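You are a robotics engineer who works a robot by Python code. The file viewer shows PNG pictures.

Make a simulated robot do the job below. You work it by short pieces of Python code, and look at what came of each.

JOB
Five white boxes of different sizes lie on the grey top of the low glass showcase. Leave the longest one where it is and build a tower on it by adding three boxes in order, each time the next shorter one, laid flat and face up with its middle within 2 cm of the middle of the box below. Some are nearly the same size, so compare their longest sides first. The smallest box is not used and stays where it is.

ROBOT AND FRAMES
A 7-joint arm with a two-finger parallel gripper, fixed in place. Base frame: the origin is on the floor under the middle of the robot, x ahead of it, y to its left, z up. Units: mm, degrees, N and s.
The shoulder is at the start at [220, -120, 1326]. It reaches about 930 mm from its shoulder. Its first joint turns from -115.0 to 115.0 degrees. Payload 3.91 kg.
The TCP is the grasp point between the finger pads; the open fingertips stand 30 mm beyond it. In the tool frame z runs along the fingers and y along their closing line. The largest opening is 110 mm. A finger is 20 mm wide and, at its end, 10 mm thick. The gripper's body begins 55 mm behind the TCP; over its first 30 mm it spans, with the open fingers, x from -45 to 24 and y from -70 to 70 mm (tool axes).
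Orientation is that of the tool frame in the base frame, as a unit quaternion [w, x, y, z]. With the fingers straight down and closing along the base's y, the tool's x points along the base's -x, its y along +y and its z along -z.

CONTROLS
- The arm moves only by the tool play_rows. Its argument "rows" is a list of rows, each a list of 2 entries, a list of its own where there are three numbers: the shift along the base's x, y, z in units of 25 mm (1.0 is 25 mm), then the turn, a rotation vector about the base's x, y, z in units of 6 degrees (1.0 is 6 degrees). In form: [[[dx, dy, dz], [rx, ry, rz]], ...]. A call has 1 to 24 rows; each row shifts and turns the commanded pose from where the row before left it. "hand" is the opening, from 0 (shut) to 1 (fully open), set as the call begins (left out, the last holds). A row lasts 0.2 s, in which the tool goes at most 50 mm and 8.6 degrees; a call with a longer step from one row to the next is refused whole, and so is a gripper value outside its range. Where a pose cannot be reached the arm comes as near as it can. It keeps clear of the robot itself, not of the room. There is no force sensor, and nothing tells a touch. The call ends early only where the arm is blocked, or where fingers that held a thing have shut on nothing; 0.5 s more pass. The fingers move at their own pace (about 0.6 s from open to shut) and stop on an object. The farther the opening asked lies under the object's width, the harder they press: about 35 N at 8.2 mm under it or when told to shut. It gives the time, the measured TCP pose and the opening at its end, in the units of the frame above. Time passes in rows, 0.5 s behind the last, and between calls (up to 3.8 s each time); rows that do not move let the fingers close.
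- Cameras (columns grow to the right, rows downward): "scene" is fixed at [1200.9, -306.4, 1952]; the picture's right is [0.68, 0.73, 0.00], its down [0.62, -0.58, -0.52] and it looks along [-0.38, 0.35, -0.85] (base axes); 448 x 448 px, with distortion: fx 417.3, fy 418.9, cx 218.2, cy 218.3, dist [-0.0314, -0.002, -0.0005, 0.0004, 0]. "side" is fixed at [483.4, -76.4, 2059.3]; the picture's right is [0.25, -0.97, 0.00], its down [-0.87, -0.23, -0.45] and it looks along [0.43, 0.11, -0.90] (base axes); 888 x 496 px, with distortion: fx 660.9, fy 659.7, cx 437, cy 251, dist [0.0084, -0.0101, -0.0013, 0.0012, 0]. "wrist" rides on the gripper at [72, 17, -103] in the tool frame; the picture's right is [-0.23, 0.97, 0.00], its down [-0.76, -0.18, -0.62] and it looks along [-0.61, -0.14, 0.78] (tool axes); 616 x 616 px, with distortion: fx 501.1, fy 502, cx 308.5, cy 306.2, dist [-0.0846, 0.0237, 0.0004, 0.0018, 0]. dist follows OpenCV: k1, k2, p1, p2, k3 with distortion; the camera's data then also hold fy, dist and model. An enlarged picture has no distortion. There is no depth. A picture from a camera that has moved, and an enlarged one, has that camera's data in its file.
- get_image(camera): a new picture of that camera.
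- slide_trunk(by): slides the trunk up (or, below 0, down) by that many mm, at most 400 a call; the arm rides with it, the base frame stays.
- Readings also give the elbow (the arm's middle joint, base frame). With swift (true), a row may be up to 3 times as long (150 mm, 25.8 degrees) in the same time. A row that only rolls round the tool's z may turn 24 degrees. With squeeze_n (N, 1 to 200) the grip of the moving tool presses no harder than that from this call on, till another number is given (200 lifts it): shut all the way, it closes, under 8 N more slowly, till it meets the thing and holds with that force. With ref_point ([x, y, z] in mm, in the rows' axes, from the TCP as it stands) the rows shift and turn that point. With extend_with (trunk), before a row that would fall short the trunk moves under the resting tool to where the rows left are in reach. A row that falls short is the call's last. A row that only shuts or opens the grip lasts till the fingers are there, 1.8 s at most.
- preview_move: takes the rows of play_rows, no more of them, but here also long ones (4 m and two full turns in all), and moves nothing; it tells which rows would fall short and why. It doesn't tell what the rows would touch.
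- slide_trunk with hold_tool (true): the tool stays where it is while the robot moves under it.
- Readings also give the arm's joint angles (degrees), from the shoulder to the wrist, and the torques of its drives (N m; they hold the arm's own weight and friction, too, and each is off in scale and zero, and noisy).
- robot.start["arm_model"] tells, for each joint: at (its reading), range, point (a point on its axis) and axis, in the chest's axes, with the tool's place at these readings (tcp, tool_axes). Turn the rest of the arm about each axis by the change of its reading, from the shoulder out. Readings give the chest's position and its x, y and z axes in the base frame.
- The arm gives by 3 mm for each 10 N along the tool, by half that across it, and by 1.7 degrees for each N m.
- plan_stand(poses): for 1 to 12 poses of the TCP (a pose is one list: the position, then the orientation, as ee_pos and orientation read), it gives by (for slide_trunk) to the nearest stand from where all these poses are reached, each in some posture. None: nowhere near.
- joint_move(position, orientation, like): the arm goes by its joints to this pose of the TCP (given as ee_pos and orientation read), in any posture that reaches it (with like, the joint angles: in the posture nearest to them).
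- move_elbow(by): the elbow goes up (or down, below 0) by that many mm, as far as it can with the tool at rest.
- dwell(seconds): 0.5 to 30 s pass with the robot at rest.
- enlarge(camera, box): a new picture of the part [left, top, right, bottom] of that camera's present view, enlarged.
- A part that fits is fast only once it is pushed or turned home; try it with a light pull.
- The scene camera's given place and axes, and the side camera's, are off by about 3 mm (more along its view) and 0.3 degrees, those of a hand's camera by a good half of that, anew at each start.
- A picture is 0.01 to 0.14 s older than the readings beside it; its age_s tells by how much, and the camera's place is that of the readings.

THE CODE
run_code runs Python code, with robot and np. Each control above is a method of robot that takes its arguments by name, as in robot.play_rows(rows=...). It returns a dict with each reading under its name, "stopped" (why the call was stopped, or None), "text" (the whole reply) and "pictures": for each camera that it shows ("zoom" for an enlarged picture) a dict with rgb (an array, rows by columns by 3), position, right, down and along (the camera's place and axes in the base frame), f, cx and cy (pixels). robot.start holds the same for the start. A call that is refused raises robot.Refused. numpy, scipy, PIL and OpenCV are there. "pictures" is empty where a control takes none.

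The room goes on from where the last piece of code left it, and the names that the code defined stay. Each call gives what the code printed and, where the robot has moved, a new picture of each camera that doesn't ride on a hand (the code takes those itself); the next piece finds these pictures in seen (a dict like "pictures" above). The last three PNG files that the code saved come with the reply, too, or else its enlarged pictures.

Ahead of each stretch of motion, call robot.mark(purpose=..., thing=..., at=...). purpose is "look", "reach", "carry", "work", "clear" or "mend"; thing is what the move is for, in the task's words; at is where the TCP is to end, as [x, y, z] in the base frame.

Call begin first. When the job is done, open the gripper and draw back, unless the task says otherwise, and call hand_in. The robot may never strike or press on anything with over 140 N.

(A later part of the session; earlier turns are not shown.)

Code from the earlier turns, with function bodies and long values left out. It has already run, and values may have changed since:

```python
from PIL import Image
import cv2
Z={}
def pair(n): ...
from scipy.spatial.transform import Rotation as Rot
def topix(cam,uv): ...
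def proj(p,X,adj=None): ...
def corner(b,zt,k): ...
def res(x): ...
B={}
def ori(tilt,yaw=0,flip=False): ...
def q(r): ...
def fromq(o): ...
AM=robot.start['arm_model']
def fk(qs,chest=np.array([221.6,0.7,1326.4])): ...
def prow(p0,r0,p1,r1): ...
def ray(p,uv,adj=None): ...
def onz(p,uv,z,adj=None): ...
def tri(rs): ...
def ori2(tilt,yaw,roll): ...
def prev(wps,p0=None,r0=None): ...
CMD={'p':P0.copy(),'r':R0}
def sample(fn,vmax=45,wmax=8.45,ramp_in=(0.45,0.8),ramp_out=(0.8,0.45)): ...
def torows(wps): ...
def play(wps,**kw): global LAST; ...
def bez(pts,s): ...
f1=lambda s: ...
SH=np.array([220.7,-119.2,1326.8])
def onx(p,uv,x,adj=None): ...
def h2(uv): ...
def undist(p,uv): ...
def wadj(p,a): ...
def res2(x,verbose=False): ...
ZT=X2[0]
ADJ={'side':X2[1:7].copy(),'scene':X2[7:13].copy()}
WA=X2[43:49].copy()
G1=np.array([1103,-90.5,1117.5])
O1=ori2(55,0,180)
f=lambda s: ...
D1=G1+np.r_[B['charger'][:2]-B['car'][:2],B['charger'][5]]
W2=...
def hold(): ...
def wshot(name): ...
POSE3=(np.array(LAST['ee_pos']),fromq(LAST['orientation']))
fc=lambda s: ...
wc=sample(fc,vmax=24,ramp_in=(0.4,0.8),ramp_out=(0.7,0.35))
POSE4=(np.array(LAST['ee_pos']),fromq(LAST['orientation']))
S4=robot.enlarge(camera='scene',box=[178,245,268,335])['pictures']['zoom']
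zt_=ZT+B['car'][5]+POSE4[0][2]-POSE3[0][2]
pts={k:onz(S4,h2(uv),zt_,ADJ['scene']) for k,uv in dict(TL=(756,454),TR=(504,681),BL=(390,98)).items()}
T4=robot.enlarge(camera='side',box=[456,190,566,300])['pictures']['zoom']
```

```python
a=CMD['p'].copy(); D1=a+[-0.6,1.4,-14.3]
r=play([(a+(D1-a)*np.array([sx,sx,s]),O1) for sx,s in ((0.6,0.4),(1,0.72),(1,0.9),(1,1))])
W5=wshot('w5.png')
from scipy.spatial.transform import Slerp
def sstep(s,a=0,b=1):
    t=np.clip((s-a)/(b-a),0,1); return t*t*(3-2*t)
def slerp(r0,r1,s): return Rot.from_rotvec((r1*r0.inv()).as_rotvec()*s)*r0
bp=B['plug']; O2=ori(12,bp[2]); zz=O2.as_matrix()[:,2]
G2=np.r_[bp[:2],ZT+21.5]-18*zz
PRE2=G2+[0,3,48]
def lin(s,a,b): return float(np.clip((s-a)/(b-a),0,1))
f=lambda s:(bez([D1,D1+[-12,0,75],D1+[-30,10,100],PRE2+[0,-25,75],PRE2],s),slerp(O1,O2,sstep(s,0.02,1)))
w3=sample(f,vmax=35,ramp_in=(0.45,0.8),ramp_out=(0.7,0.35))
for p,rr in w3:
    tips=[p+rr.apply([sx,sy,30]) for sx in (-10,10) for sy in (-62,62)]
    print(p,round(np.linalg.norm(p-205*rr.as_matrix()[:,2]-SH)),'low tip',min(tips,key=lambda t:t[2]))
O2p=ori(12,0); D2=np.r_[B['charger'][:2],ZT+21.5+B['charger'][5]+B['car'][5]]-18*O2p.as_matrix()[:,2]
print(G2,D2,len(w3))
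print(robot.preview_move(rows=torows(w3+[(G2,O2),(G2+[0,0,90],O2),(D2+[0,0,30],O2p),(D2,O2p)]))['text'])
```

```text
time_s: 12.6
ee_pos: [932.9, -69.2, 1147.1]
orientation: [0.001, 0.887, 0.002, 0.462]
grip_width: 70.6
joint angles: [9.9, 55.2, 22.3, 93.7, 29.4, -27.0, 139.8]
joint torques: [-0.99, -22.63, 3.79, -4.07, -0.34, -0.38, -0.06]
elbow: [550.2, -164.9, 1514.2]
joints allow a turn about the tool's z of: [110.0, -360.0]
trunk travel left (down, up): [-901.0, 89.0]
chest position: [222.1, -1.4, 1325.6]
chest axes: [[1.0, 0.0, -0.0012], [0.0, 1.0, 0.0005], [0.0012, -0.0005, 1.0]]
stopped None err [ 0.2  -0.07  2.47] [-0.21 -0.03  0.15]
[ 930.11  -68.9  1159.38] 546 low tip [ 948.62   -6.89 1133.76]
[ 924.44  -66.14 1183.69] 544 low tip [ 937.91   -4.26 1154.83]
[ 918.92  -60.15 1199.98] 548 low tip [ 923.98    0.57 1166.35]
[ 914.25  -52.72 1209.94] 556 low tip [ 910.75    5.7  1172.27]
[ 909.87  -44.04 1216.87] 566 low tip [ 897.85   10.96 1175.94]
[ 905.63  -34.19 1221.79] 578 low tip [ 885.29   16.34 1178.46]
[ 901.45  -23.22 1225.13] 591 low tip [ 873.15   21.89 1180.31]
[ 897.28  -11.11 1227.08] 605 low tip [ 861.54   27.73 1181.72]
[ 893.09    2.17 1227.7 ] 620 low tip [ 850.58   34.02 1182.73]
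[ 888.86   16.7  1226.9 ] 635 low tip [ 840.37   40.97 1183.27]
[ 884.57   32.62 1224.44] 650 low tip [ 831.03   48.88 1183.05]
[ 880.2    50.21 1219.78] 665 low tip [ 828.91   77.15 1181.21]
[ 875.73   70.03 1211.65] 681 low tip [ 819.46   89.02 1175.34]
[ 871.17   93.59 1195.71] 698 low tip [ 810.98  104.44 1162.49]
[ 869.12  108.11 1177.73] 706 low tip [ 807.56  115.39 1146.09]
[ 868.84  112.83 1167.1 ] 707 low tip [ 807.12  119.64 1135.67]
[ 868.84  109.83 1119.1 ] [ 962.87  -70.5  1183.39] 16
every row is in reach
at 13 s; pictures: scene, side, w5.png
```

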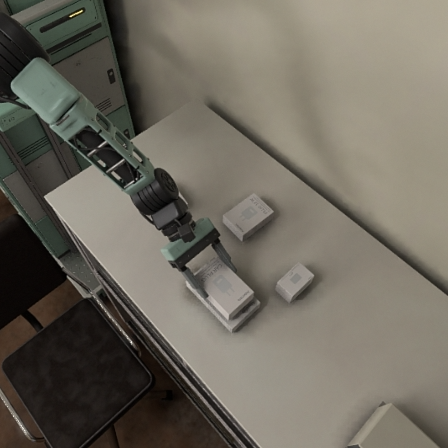

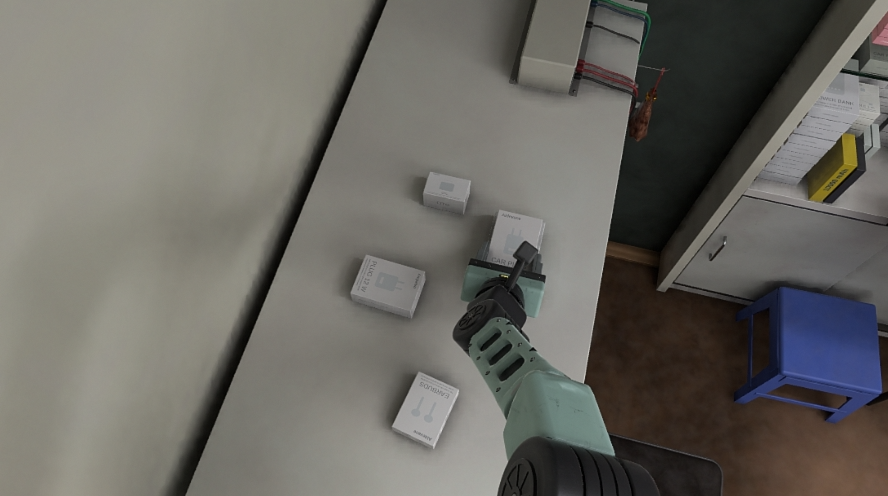

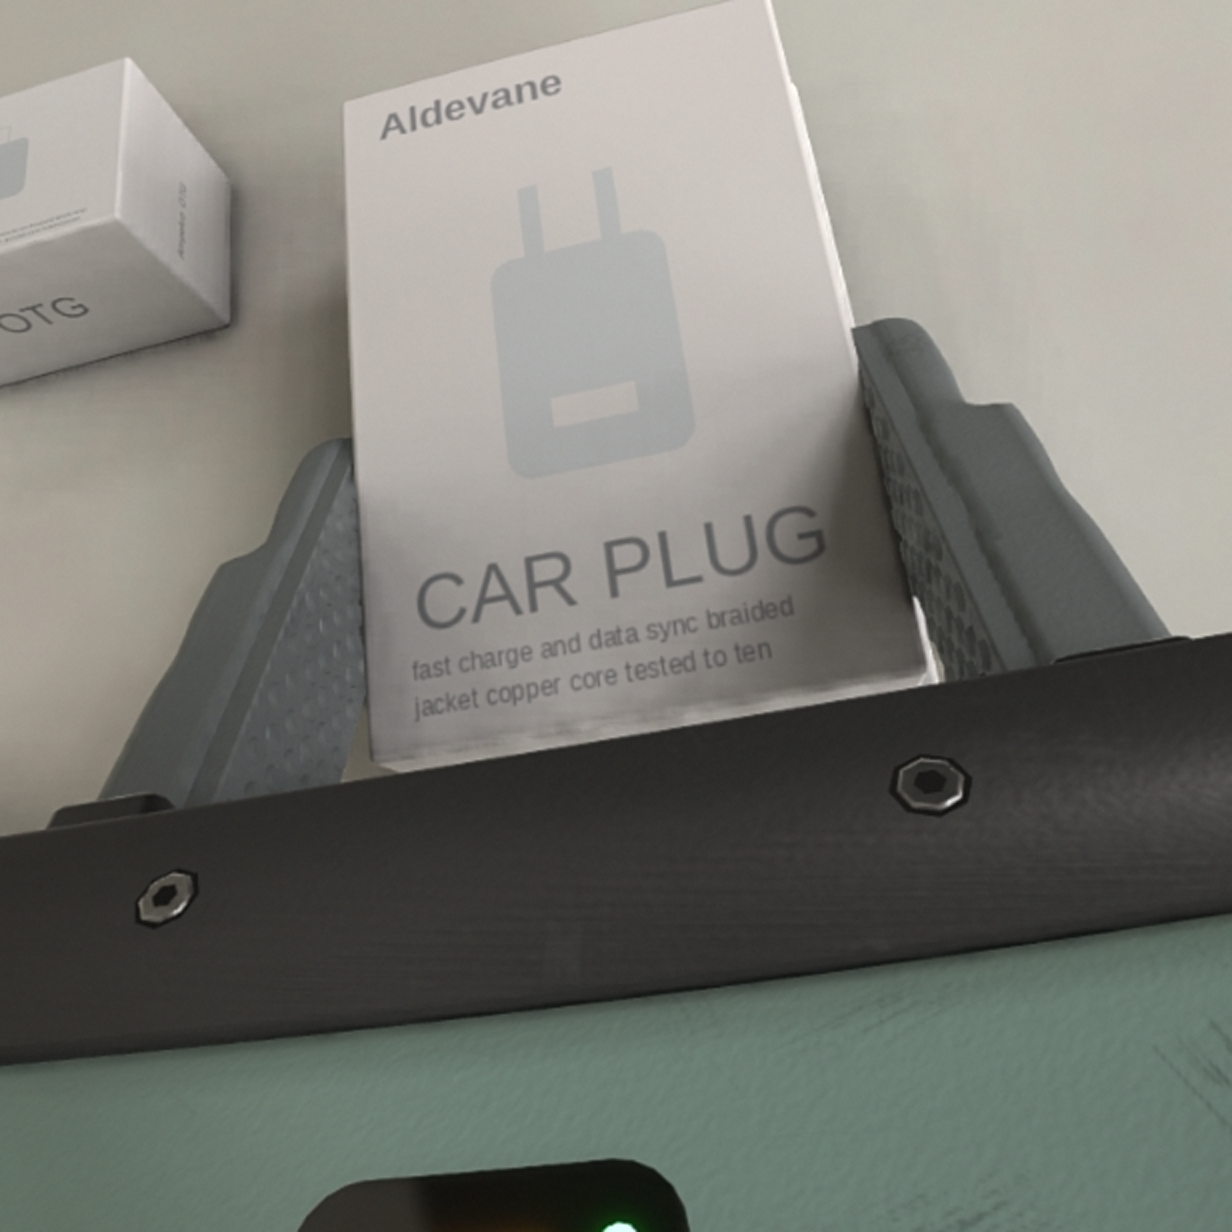

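```python
U1=D1+[-12,0,48]
robot.mark(purpose='clear',thing='second longest box (CAR PLUG)',at=[float(v) for v in U1])
r=play(hold()+[(D1+(U1-D1)*s,O1) for s in (0.25,0.7,1)],hand=1.0)
W6=wshot('w6.png')
f=lambda s:(bez([U1,U1+[-20,20,40],PRE2+[0,-30,75],PRE2+[0,0,40],G2+[0,0,50],G2],s),slerp(O1,O2,lin(s,0,0.72)))
w3=sample(f,vmax=26,ramp_in=(0.45,0.8),ramp_out=(0.7,0.45,0.2))
def show(w):
  for p,rr in w:
    tips=[p+rr.apply([sx,sy,30]) for sx in (-10,10) for sy in (-62,62)]
    print(p,round(np.linalg.norm(p-205*rr.as_matrix()[:,2]-SH)),rr.as_matrix()[:,2],'low tip',min(tips,key=lambda t:t[2]))
show(w3)
be=B['ear']; O3=ori(16,be[2]-180); O3p=ori(16,0)
G3=np.r_[be[:2],ZT+16]-21*O3.as_matrix()[:,2]
D3=np.r_[B['charger'][:2],ZT+16+B['charger'][5]+B['car'][5]+bp[5]]-21*O3p.as_matrix()[:,2]
rest=[(G2+[0,0,90],O2),(D2+[0,0,30],O2p),(D2,O2p),(D2+[0,0,50],O2p),(G3,O3),(D3+[0,0,30],O3p),(D3,O3p)]
print(len(w3),robot.preview_move(rows=torows((w3[:-3]+w3[-1:]+rest)[:24]))['text'])
```

```text
time_s: 14.3
ee_pos: [920.6, -70.0, 1193.3]
orientation: [0.001, 0.887, 0.001, 0.461]
grip_width: 109.6
joint angles: [9.6, 48.6, 21.7, 97.3, 33.6, -24.4, 138.1]
joint torques: [-1.08, -23.12, 3.12, -5.6, -0.27, -0.57, -0.08]
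elbow: [527.4, -158.2, 1551.4]
joints allow a turn about the tool's z of: [120.0, -360.0]
trunk travel left (down, up): [-901.0, 89.0]
chest position: [222.1, -1.4, 1325.6]
chest axes: [[1.0, 0.0, -0.0012], [0.0, 1.0, 0.0005], [0.0012, -0.0005, 1.0]]
stopped None err [-0.1  -0.87  0.67] [-0.15  0.08  0.05]
[ 918.17  -66.   1197.39] 536 [ 0.8   0.02 -0.6 ] low tip [ 933.33   -4.03 1169.57]
[ 913.41  -57.64 1204.89] 539 [ 0.76  0.05 -0.65] low tip [ 921.88    3.69 1173.1 ]
[ 907.27  -43.37 1212.49] 546 [ 0.71  0.08 -0.7 ] low tip [ 907.21   16.11 1176.34]
[ 901.19  -26.37 1218.08] 555 [ 0.65  0.1  -0.76] low tip [ 892.56   30.12 1178.34]
[ 895.4    -7.97 1221.66] 566 [ 0.58  0.11 -0.81] low tip [ 878.33   44.45 1179.18]
[ 890.08   10.7  1223.28] 579 [ 0.51  0.11 -0.85] low tip [ 864.87   58.06 1178.94]
[ 885.34   28.78 1223.01] 594 [ 0.44  0.1  -0.89] low tip [ 852.45   70.18 1177.75]
[ 881.25   45.6  1220.95] 610 [ 0.37  0.08 -0.93] low tip [ 841.3    80.27 1175.72]
[ 877.83   60.68 1217.24] 627 [ 0.29  0.05 -0.95] low tip [ 831.56   87.97 1172.97]
[ 875.07   73.73 1212.  ] 644 [ 0.22  0.01 -0.98] low tip [ 823.37   93.13 1169.64]
[ 872.93   84.58 1205.4 ] 661 [ 0.15 -0.04 -0.99] low tip [ 816.78   95.76 1165.82]
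[ 871.36   93.22 1197.56] 677 [ 0.09 -0.09 -0.99] low tip [ 816.89  115.3  1160.29]
[ 870.26   99.76 1188.65] 693 [ 0.03 -0.15 -0.99] low tip [ 811.42  113.68 1154.18]
[ 869.46  105.04 1176.88] 705 [-0.01 -0.21 -0.98] low tip [ 807.73  111.85 1145.45]
[ 868.91  109.34 1152.54] 705 [-0.01 -0.21 -0.98] low tip [ 807.18  116.15 1121.12]
[ 868.85  109.85 1135.2 ] 705 [-0.01 -0.21 -0.98] low tip [ 807.12  116.67 1103.78]
[ 868.84  109.84 1124.05] 705 [-0.01 -0.21 -0.98] low tip [ 807.12  116.65 1092.63]
[ 868.84  109.83 1119.1 ] 705 [-0.01 -0.21 -0.98] low tip [ 807.12  116.64 1087.67]
18 every row is in reach
at 14 s; pictures: scene, side, w6.png
```

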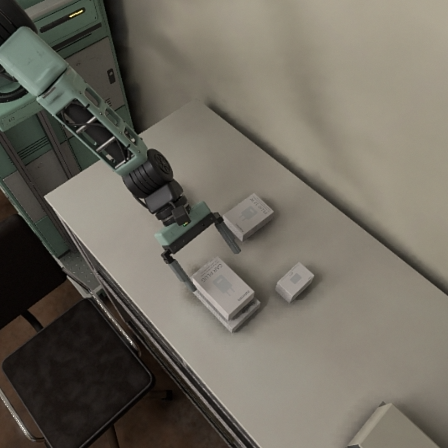

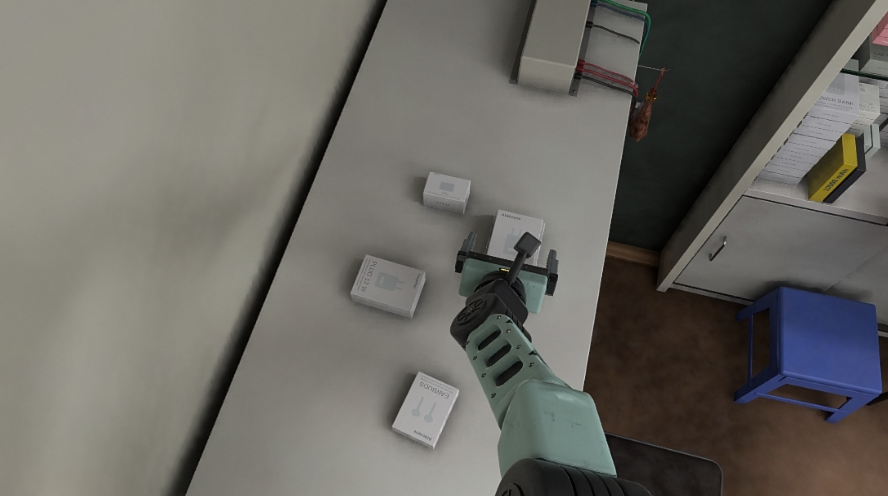

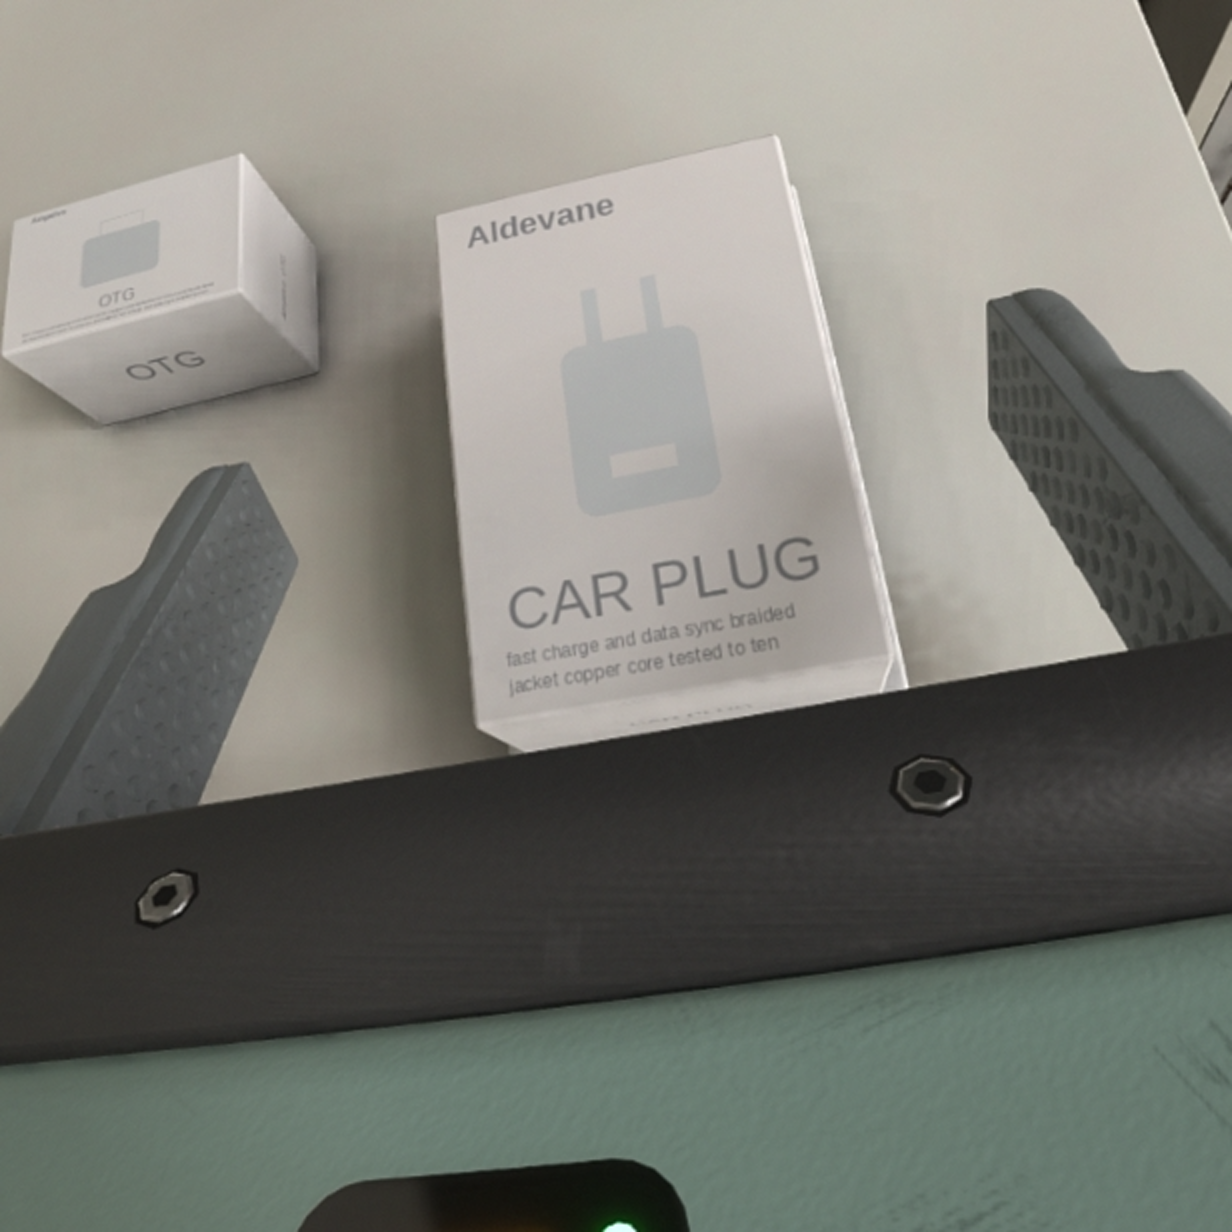

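```python
LIM=np.array(AM['range'])
def simik(q0,wps,sub=2,lam=0.02,wr=0.3):
    qs=np.array(q0,float); p0,Rm,_=fk(qs); pp,rp=CMD['p'],CMD['r']; off=p0-pp; out=[]
    for p1,r1 in wps:
        for k in range(1,sub+1):
            pt=pp+(p1-pp)*k/sub+off; rt=slerp(rp,r1,k/sub)
            for it in range(30):
                p,Rm,_=fk(qs); rr=Rot.from_matrix(Rm)
                e=np.r_[(pt-p)/1000,wr*(rt*rr.inv()).as_rotvec()]
                if np.linalg.norm(e)<1e-4: break
                J=np.zeros((6,7))
                for j in range(7):
                    d=qs.copy(); d[j]+=0.01; p2,R2,_=fk(d)
                    J[:,j]=np.r_[(p2-p)/1000,wr*(Rot.from_matrix(R2)*rr.inv()).as_rotvec()]/np.radians(0.01)
                qs=np.clip(qs+np.degrees(J.T@np.linalg.solve(J@J.T+lam**2*np.eye(6),e)),LIM[:,0],LIM[:,1])
        pp,rp=p1,r1; out.append(qs.copy())
    return np.array(out)
sv=dict(CMD); CMD.update(p=G1,r=O1); print(simik([-9.1,86.9,-32.7,25.8,49.6,17.1,162.5],wc)[[2,5,8,-1]]); CMD.update(sv)
print(simik(LAST['joint angles'],w3))
```

```text
[[-10.65  75.17 -23.79  42.33  51.28  12.49 150.7 ]
 [ -1.73  59.45   3.68  70.25  45.36  -6.69 134.31]
 [  6.89  53.35  18.02  89.34  33.69 -21.03 138.51]
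 [  8.7   53.28  20.62  93.96  30.44 -25.29 140.63]]
[[  8.24  47.2   19.65  97.04  35.1  -20.58 135.35]
 [  4.44  44.93  14.54  96.25  38.19 -13.46 130.35]
 [ -3.27  42.82   4.71  94.66  41.99  -3.76 125.53]
 [-12.22  42.21  -6.46  92.45  42.05   6.11 124.7 ]
 [-18.94  42.83 -14.39  89.59  38.41  14.88 126.18]
 [-23.24  44.03 -18.95  86.13  33.9   22.7  127.29]
 [-26.01  45.63 -21.43  82.08  29.61  30.06 127.49]
 [-27.78  47.65 -22.63  77.48  25.75  37.24 126.82]
 [-28.86  50.08 -23.05  72.34  22.32  44.33 125.41]
 [-29.45  52.93 -23.    66.68  19.24  51.4  123.36]
 [-29.69  56.23 -22.71  60.47  16.42  58.48 120.76]
 [-29.67  60.01 -22.32  53.64  13.81  65.63 117.68]
 [-29.42  64.35 -21.97  45.95  11.34  72.95 114.14]
 [-29.07  69.   -21.75  38.18   9.39  79.37 110.94]
 [-29.37  70.89 -21.55  38.35   9.62  77.41 111.58]
 [-29.41  72.19 -21.42  38.59   9.77  75.92 111.82]
 [-29.39  73.06 -21.34  38.65   9.87  75.   111.96]
 [-29.37  73.47 -21.3   38.63   9.91  74.62 112.03]]
at 14 s; pictures: none, as the robot has not moved
```

```python
robot.mark(purpose='reach',thing='third longest box (PLUG 12 W)',at=[float(v) for v in G2])
r=play(w3)
W7=wshot('w7.png')
for k in ('TL','TR','BR','BL','bBL','bBR'): print(k,proj(W7,corner(bp,ZT,k),wadj(W7,WA))*2)
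```

```text
time_s: 18.5
ee_pos: [868.1, 109.1, 1119.2]
orientation: [0.069, 0.722, 0.685, -0.075]
grip_width: 109.6
joint angles: [-29.0, 72.9, -20.2, 39.6, 9.0, 73.9, 112.1]
joint torques: [-0.73, -27.14, -1.45, -6.11, -0.29, 0.23, -0.06]
elbow: [557.2, 48.8, 1406.0]
joints allow a turn about the tool's z of: [70.0, -300.0]
trunk travel left (down, up): [-901.0, 89.0]
chest position: [221.5, -0.5, 1326.6]
chest axes: [[1.0, 0.0, -0.0013], [0.0, 1.0, 0.0001], [0.0013, -0.0001, 1.0]]
stopped None err [-0.74 -0.73  0.1 ] [ 0.32  0.16 -0.  ]
TL [877.28 699.31]
TR [479.1  764.59]
BR [167.04 275.68]
BL [848.96 107.45]
bBL [792.77 -17.77]
bBR [231.5  131.61]
at 18 s; pictures: scene, side, w7.png
```

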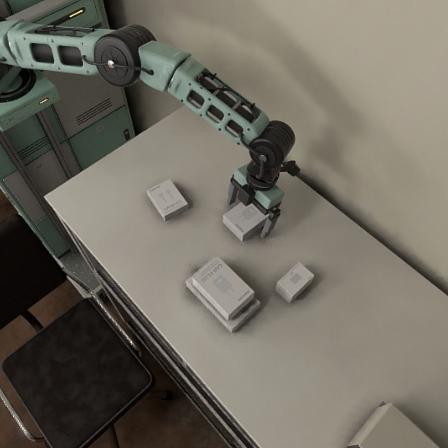

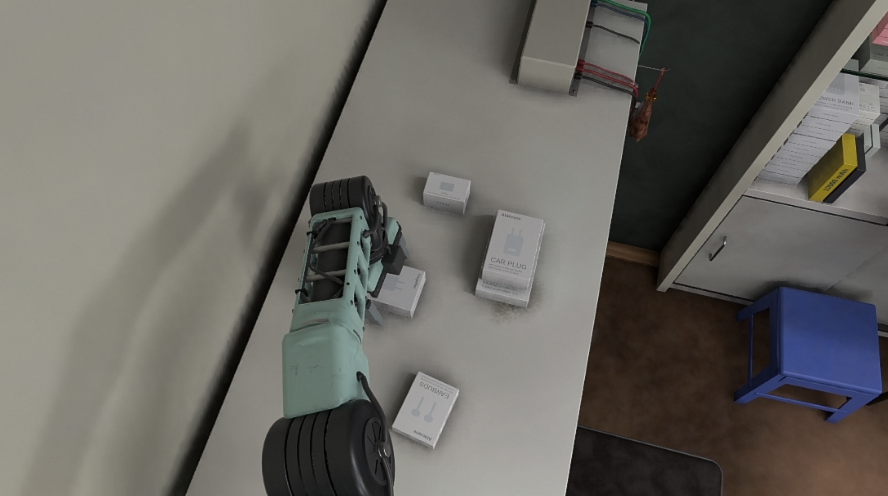

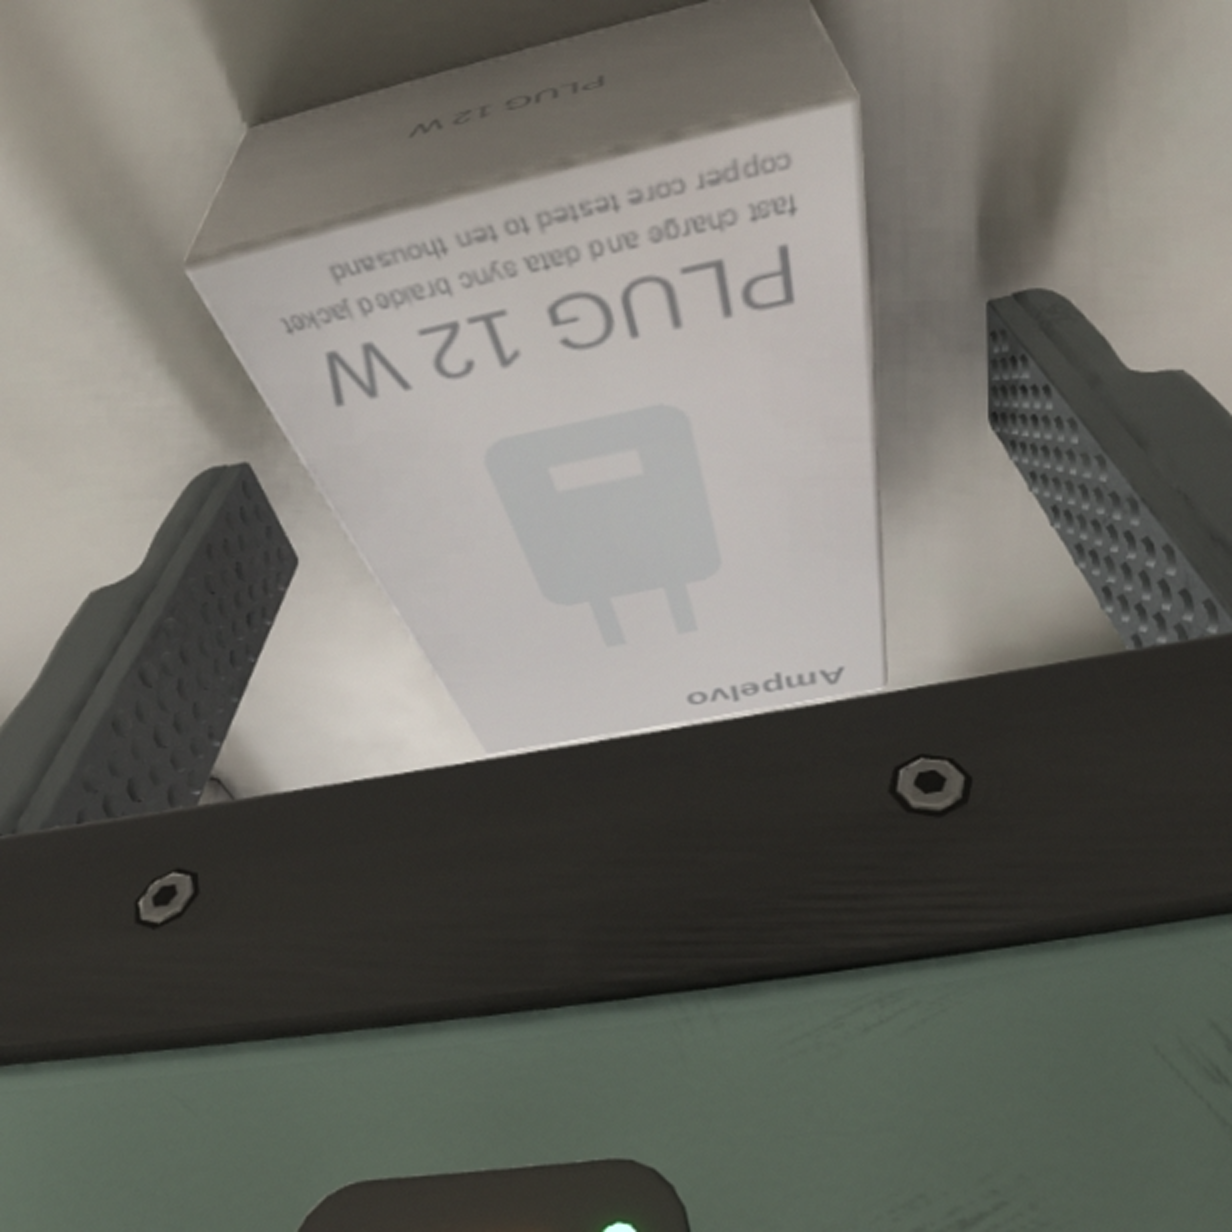

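```python
r=play(hold(),hand=0.0)
POSE8=(np.array(LAST['ee_pos']),fromq(LAST['orientation']))
W8=wshot('w8.png')
def tower(n,sc=(223,287),sd=(512,254)):
    Z['side',n]=robot.enlarge(camera='side',box=[sd[0]-55,sd[1]-55,sd[0]+55,sd[1]+55])['pictures']['zoom']
    Z['scene',n]=robot.enlarge(camera='scene',box=[sc[0]-50,sc[1]-50,sc[0]+50,sc[1]+50])['pictures']['zoom']
    Image.fromarray(pair(n)).save(f'pair_{n}.png')
tower('t1')
```

```text
time_s: 19.9
ee_pos: [868.2, 109.0, 1119.0]
orientation: [0.072, 0.722, 0.684, -0.076]
grip_width: 68.1
joint angles: [-29.0, 73.1, -20.3, 39.3, 8.9, 74.1, 112.2]
joint torques: [-1.2, -27.3, -1.64, -6.51, -0.21, 0.12, -0.02]
elbow: [555.7, 50.5, 1406.5]
joints allow a turn about the tool's z of: [70.0, -300.0]
trunk travel left (down, up): [-901.0, 89.0]
chest position: [221.5, -0.5, 1326.6]
chest axes: [[1.0, 0.0, -0.0013], [0.0, 1.0, 0.0001], [0.0013, -0.0001, 1.0]]
stopped None err [-0.64 -0.83 -0.1 ] [-0.02  0.   -0.07]
at 20 s; pictures: scene, side, w8.png, pair_t1.png
```

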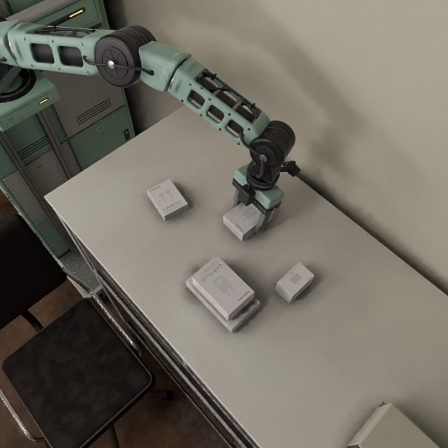

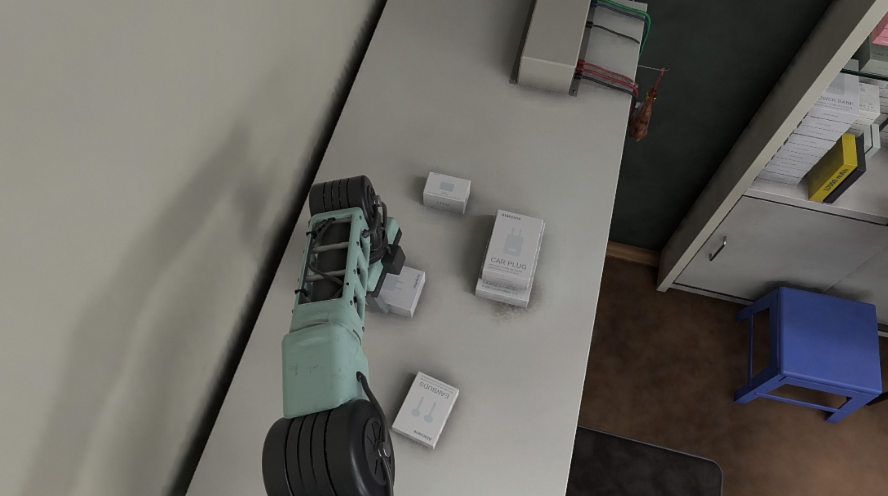

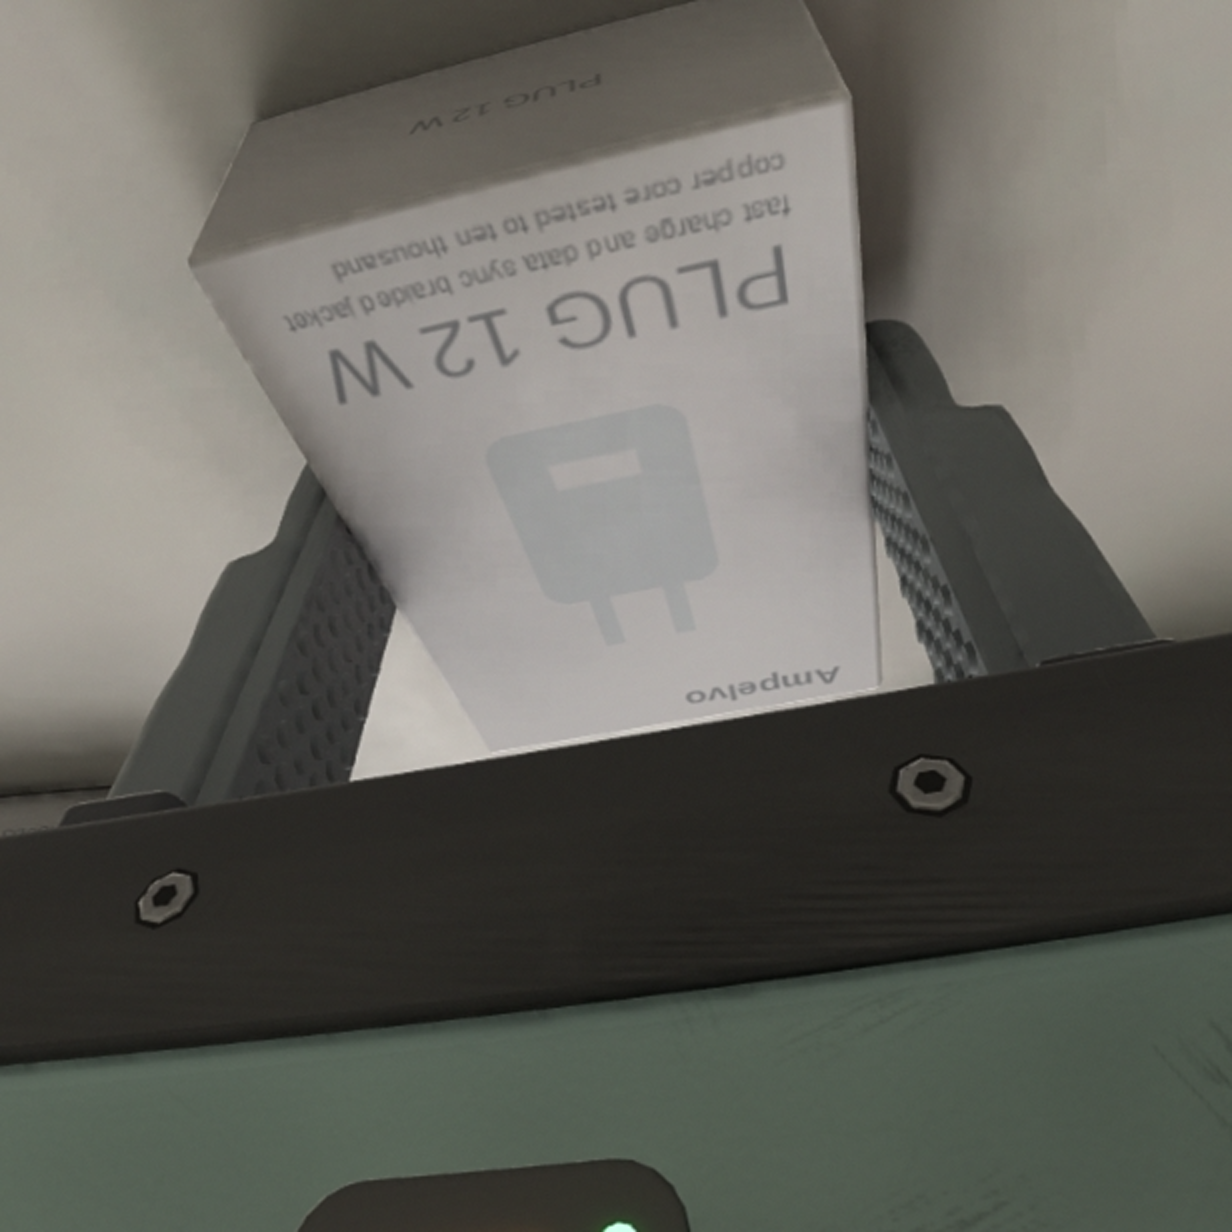

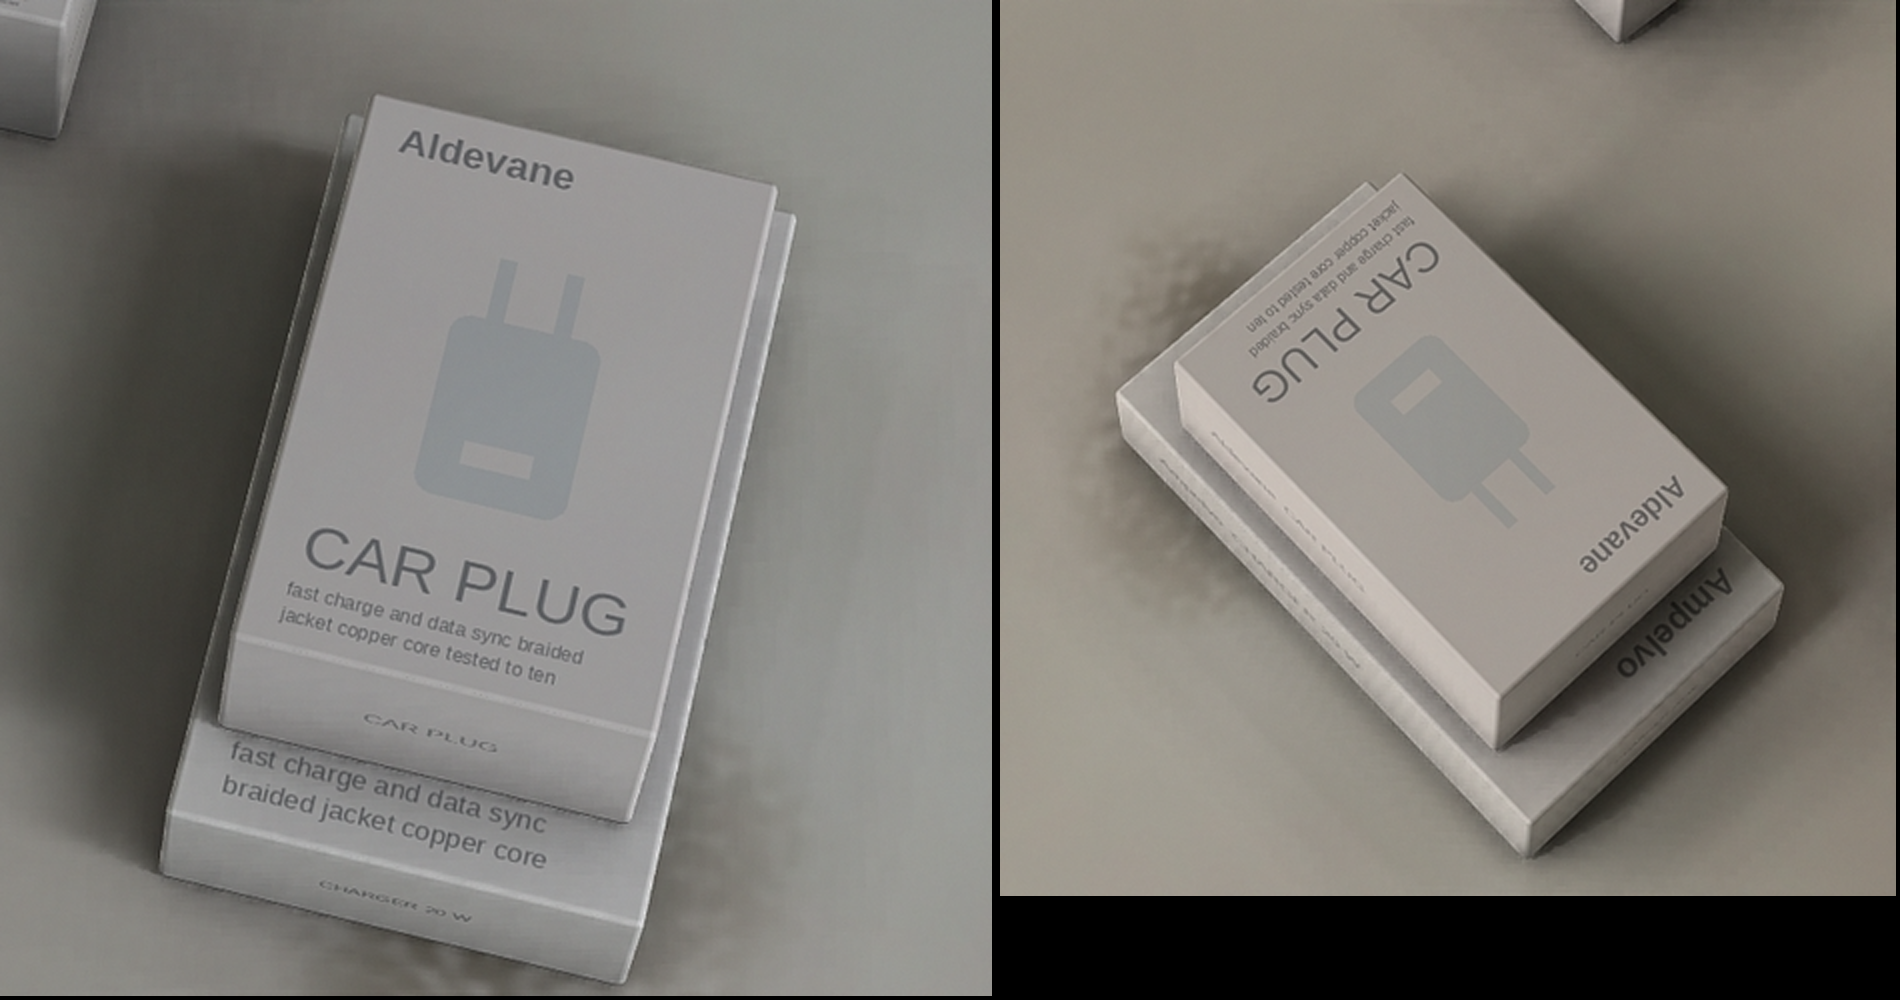

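```python
def top(n,sd_,sc_):
    P={k:tri([ray(Z['side',n],topix('side',sd_[k]),ADJ['side']),ray(Z['scene',n],topix('scene',sc_[k]),ADJ['scene'])])[0] for k in sd_}
    print(P); c=np.mean(list(P.values()),0); print('centre',c); return c
C1=top('t1',dict(TL=(375,93),TR=(778,185),BR=(656,735),BL=(234,632)),dict(TL=(1728,490),TR=(1501,698),BR=(1175,363),BL=(1402,172)))
D2=np.r_[C1[:2],ZT+21.5+B['charger'][5]+B['car'][5]-1.0]-18*O2p.as_matrix()[:,2]
f=lambda s:(bez([G2,G2+[0,0,85],G2+[5,-15,120],D2+[-10,50,45],D2+[0,0,45],D2+[0,0,38],D2],s),slerp(O2,O2p,lin(s,0.05,0.78)))
w4=sample(f,vmax=28,ramp_in=(0.4,0.8),ramp_out=(0.6,0.4,0.22,0.1))
Tb=lambda p,rr:np.array([p+(rr*O2.inv()).apply(corner(bp,ZT,k)-G2) for k in ('bTL','bTR','bBR','bBL')])
for p,rr in w4:
    c=Tb(p,rr); print(p,round(np.linalg.norm(p-205*rr.as_matrix()[:,2]-SH)),'ymin',round(c[:,1].min()),'bottom',round(c[:,2].min(),1),round(np.degrees((rr*O2p.inv()).magnitude())))
print(len(w4),robot.preview_move(rows=torows(w4))['text'])
print(simik(LAST['joint angles'],w4)[::3])
```

```text
{'TL': array([1021.43,  -34.38, 1145.54]), 'TR': array([1021.13, -106.08, 1145.73]), 'BR': array([ 912.26, -105.99, 1145.99]), 'BL': array([ 912.57,  -33.99, 1146.52])}
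centre [ 966.85  -70.11 1145.95]
[ 868.9   109.7  1129.96] 705 ymin 55 bottom 1090.9 93
[ 869.64  108.18 1151.56] 704 ymin 55 bottom 1112.5 90
[ 872.69  102.64 1174.78] 700 ymin 45 bottom 1135.7 82
[ 878.54   92.51 1192.63] 697 ymin 32 bottom 1153.5 74
[ 887.03   77.97 1205.75] 695 ymin 15 bottom 1166.6 66
[ 897.55   59.86 1214.87] 694 ymin -4 bottom 1175.8 58
[ 909.24   39.4  1220.71] 694 ymin -24 bottom 1181.6 49
[ 921.13   17.97 1223.93] 695 ymin -43 bottom 1184.8 41
[ 932.36   -2.99 1225.09] 697 ymin -61 bottom 1186.0 33
[ 942.2   -22.21 1224.6 ] 699 ymin -76 bottom 1185.5 25
[ 950.17  -38.66 1222.73] 701 ymin -87 bottom 1183.6 17
[ 956.05  -51.66 1219.52] 703 ymin -94 bottom 1180.4 8
[ 959.89  -60.94 1214.88] 705 ymin -96 bottom 1175.8 0
[ 962.79  -69.   1201.89] 705 ymin -104 bottom 1162.8 0
[ 963.09  -70.04 1191.09] 704 ymin -105 bottom 1152.0 0
[ 963.1   -70.11 1185.11] 704 ymin -105 bottom 1146.0 0
[ 963.11  -70.11 1182.39] 704 ymin -105 bottom 1143.3 0
17 every row is in reach
[[-29.    72.26 -20.38  39.22   8.8   75.04 112.01]
 [-27.8   64.67 -18.35  44.06   4.77  73.31  92.16]
 [-21.11  61.22 -13.63  45.52   1.22  68.74  63.96]
 [-11.97  61.93  -7.01  42.6   -0.52  65.7   34.13]
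 [ -4.7   64.23   0.28  39.26  -1.41  64.61   5.42]
 [ -3.88  66.46   0.41  39.7   -1.36  61.94   4.52]]
at 20 s; pictures: scene, side
```

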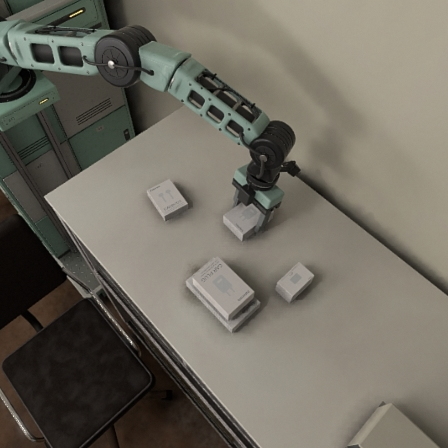

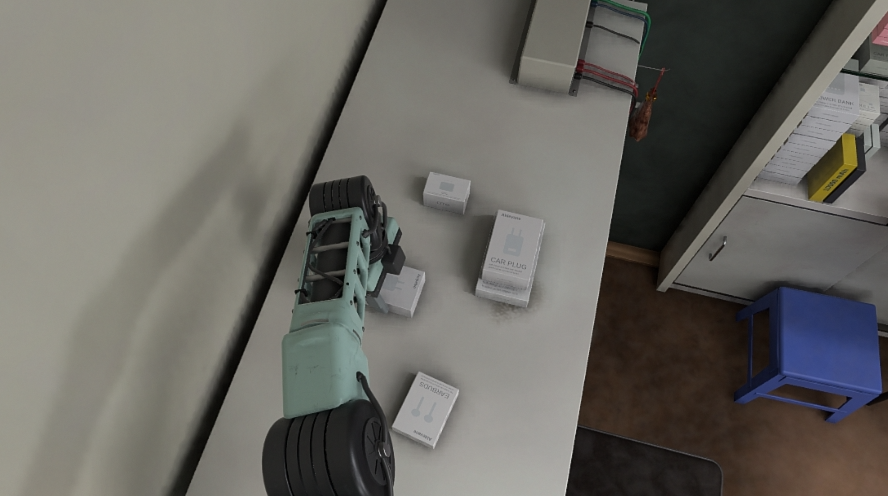

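```python
D2=D2+[0,0,1.2]
w4=sample(f,vmax=28,ramp_in=(0.4,0.8),ramp_out=(0.6,0.4,0.22,0.1))
robot.mark(purpose='carry',thing='third longest box (PLUG 12 W) onto the tower',at=[float(v) for v in D2])
r=play(w4)
W9=wshot('w9.png'); tower('t2',sc=(223,282),sd=(512,250))
```

```text
time_s: 23.5
ee_pos: [963.4, -70.3, 1187.0]
orientation: [0.105, 0.003, 0.994, 0.0]
grip_width: 68.1
joint angles: [-4.2, 66.4, 0.1, 39.5, -1.2, 62.1, 4.9]
joint torques: [-0.73, -26.57, 0.46, -6.46, -0.03, -0.22, -0.1]
elbow: [586.0, -95.7, 1444.4]
joints allow a turn about the tool's z of: [180.0, -190.0]
trunk travel left (down, up): [-901.0, 89.0]
chest position: [221.5, -1.0, 1326.6]
chest axes: [[1.0, -0.0001, -0.0013], [0.0001, 1.0, 0.0004], [0.0013, -0.0004, 1.0]]
stopped None err [ 0.29 -0.19  3.41] [ 0.04 -0.06 -0.34]
at 24 s; pictures: scene, side, w9.png, pair_t2.png
```

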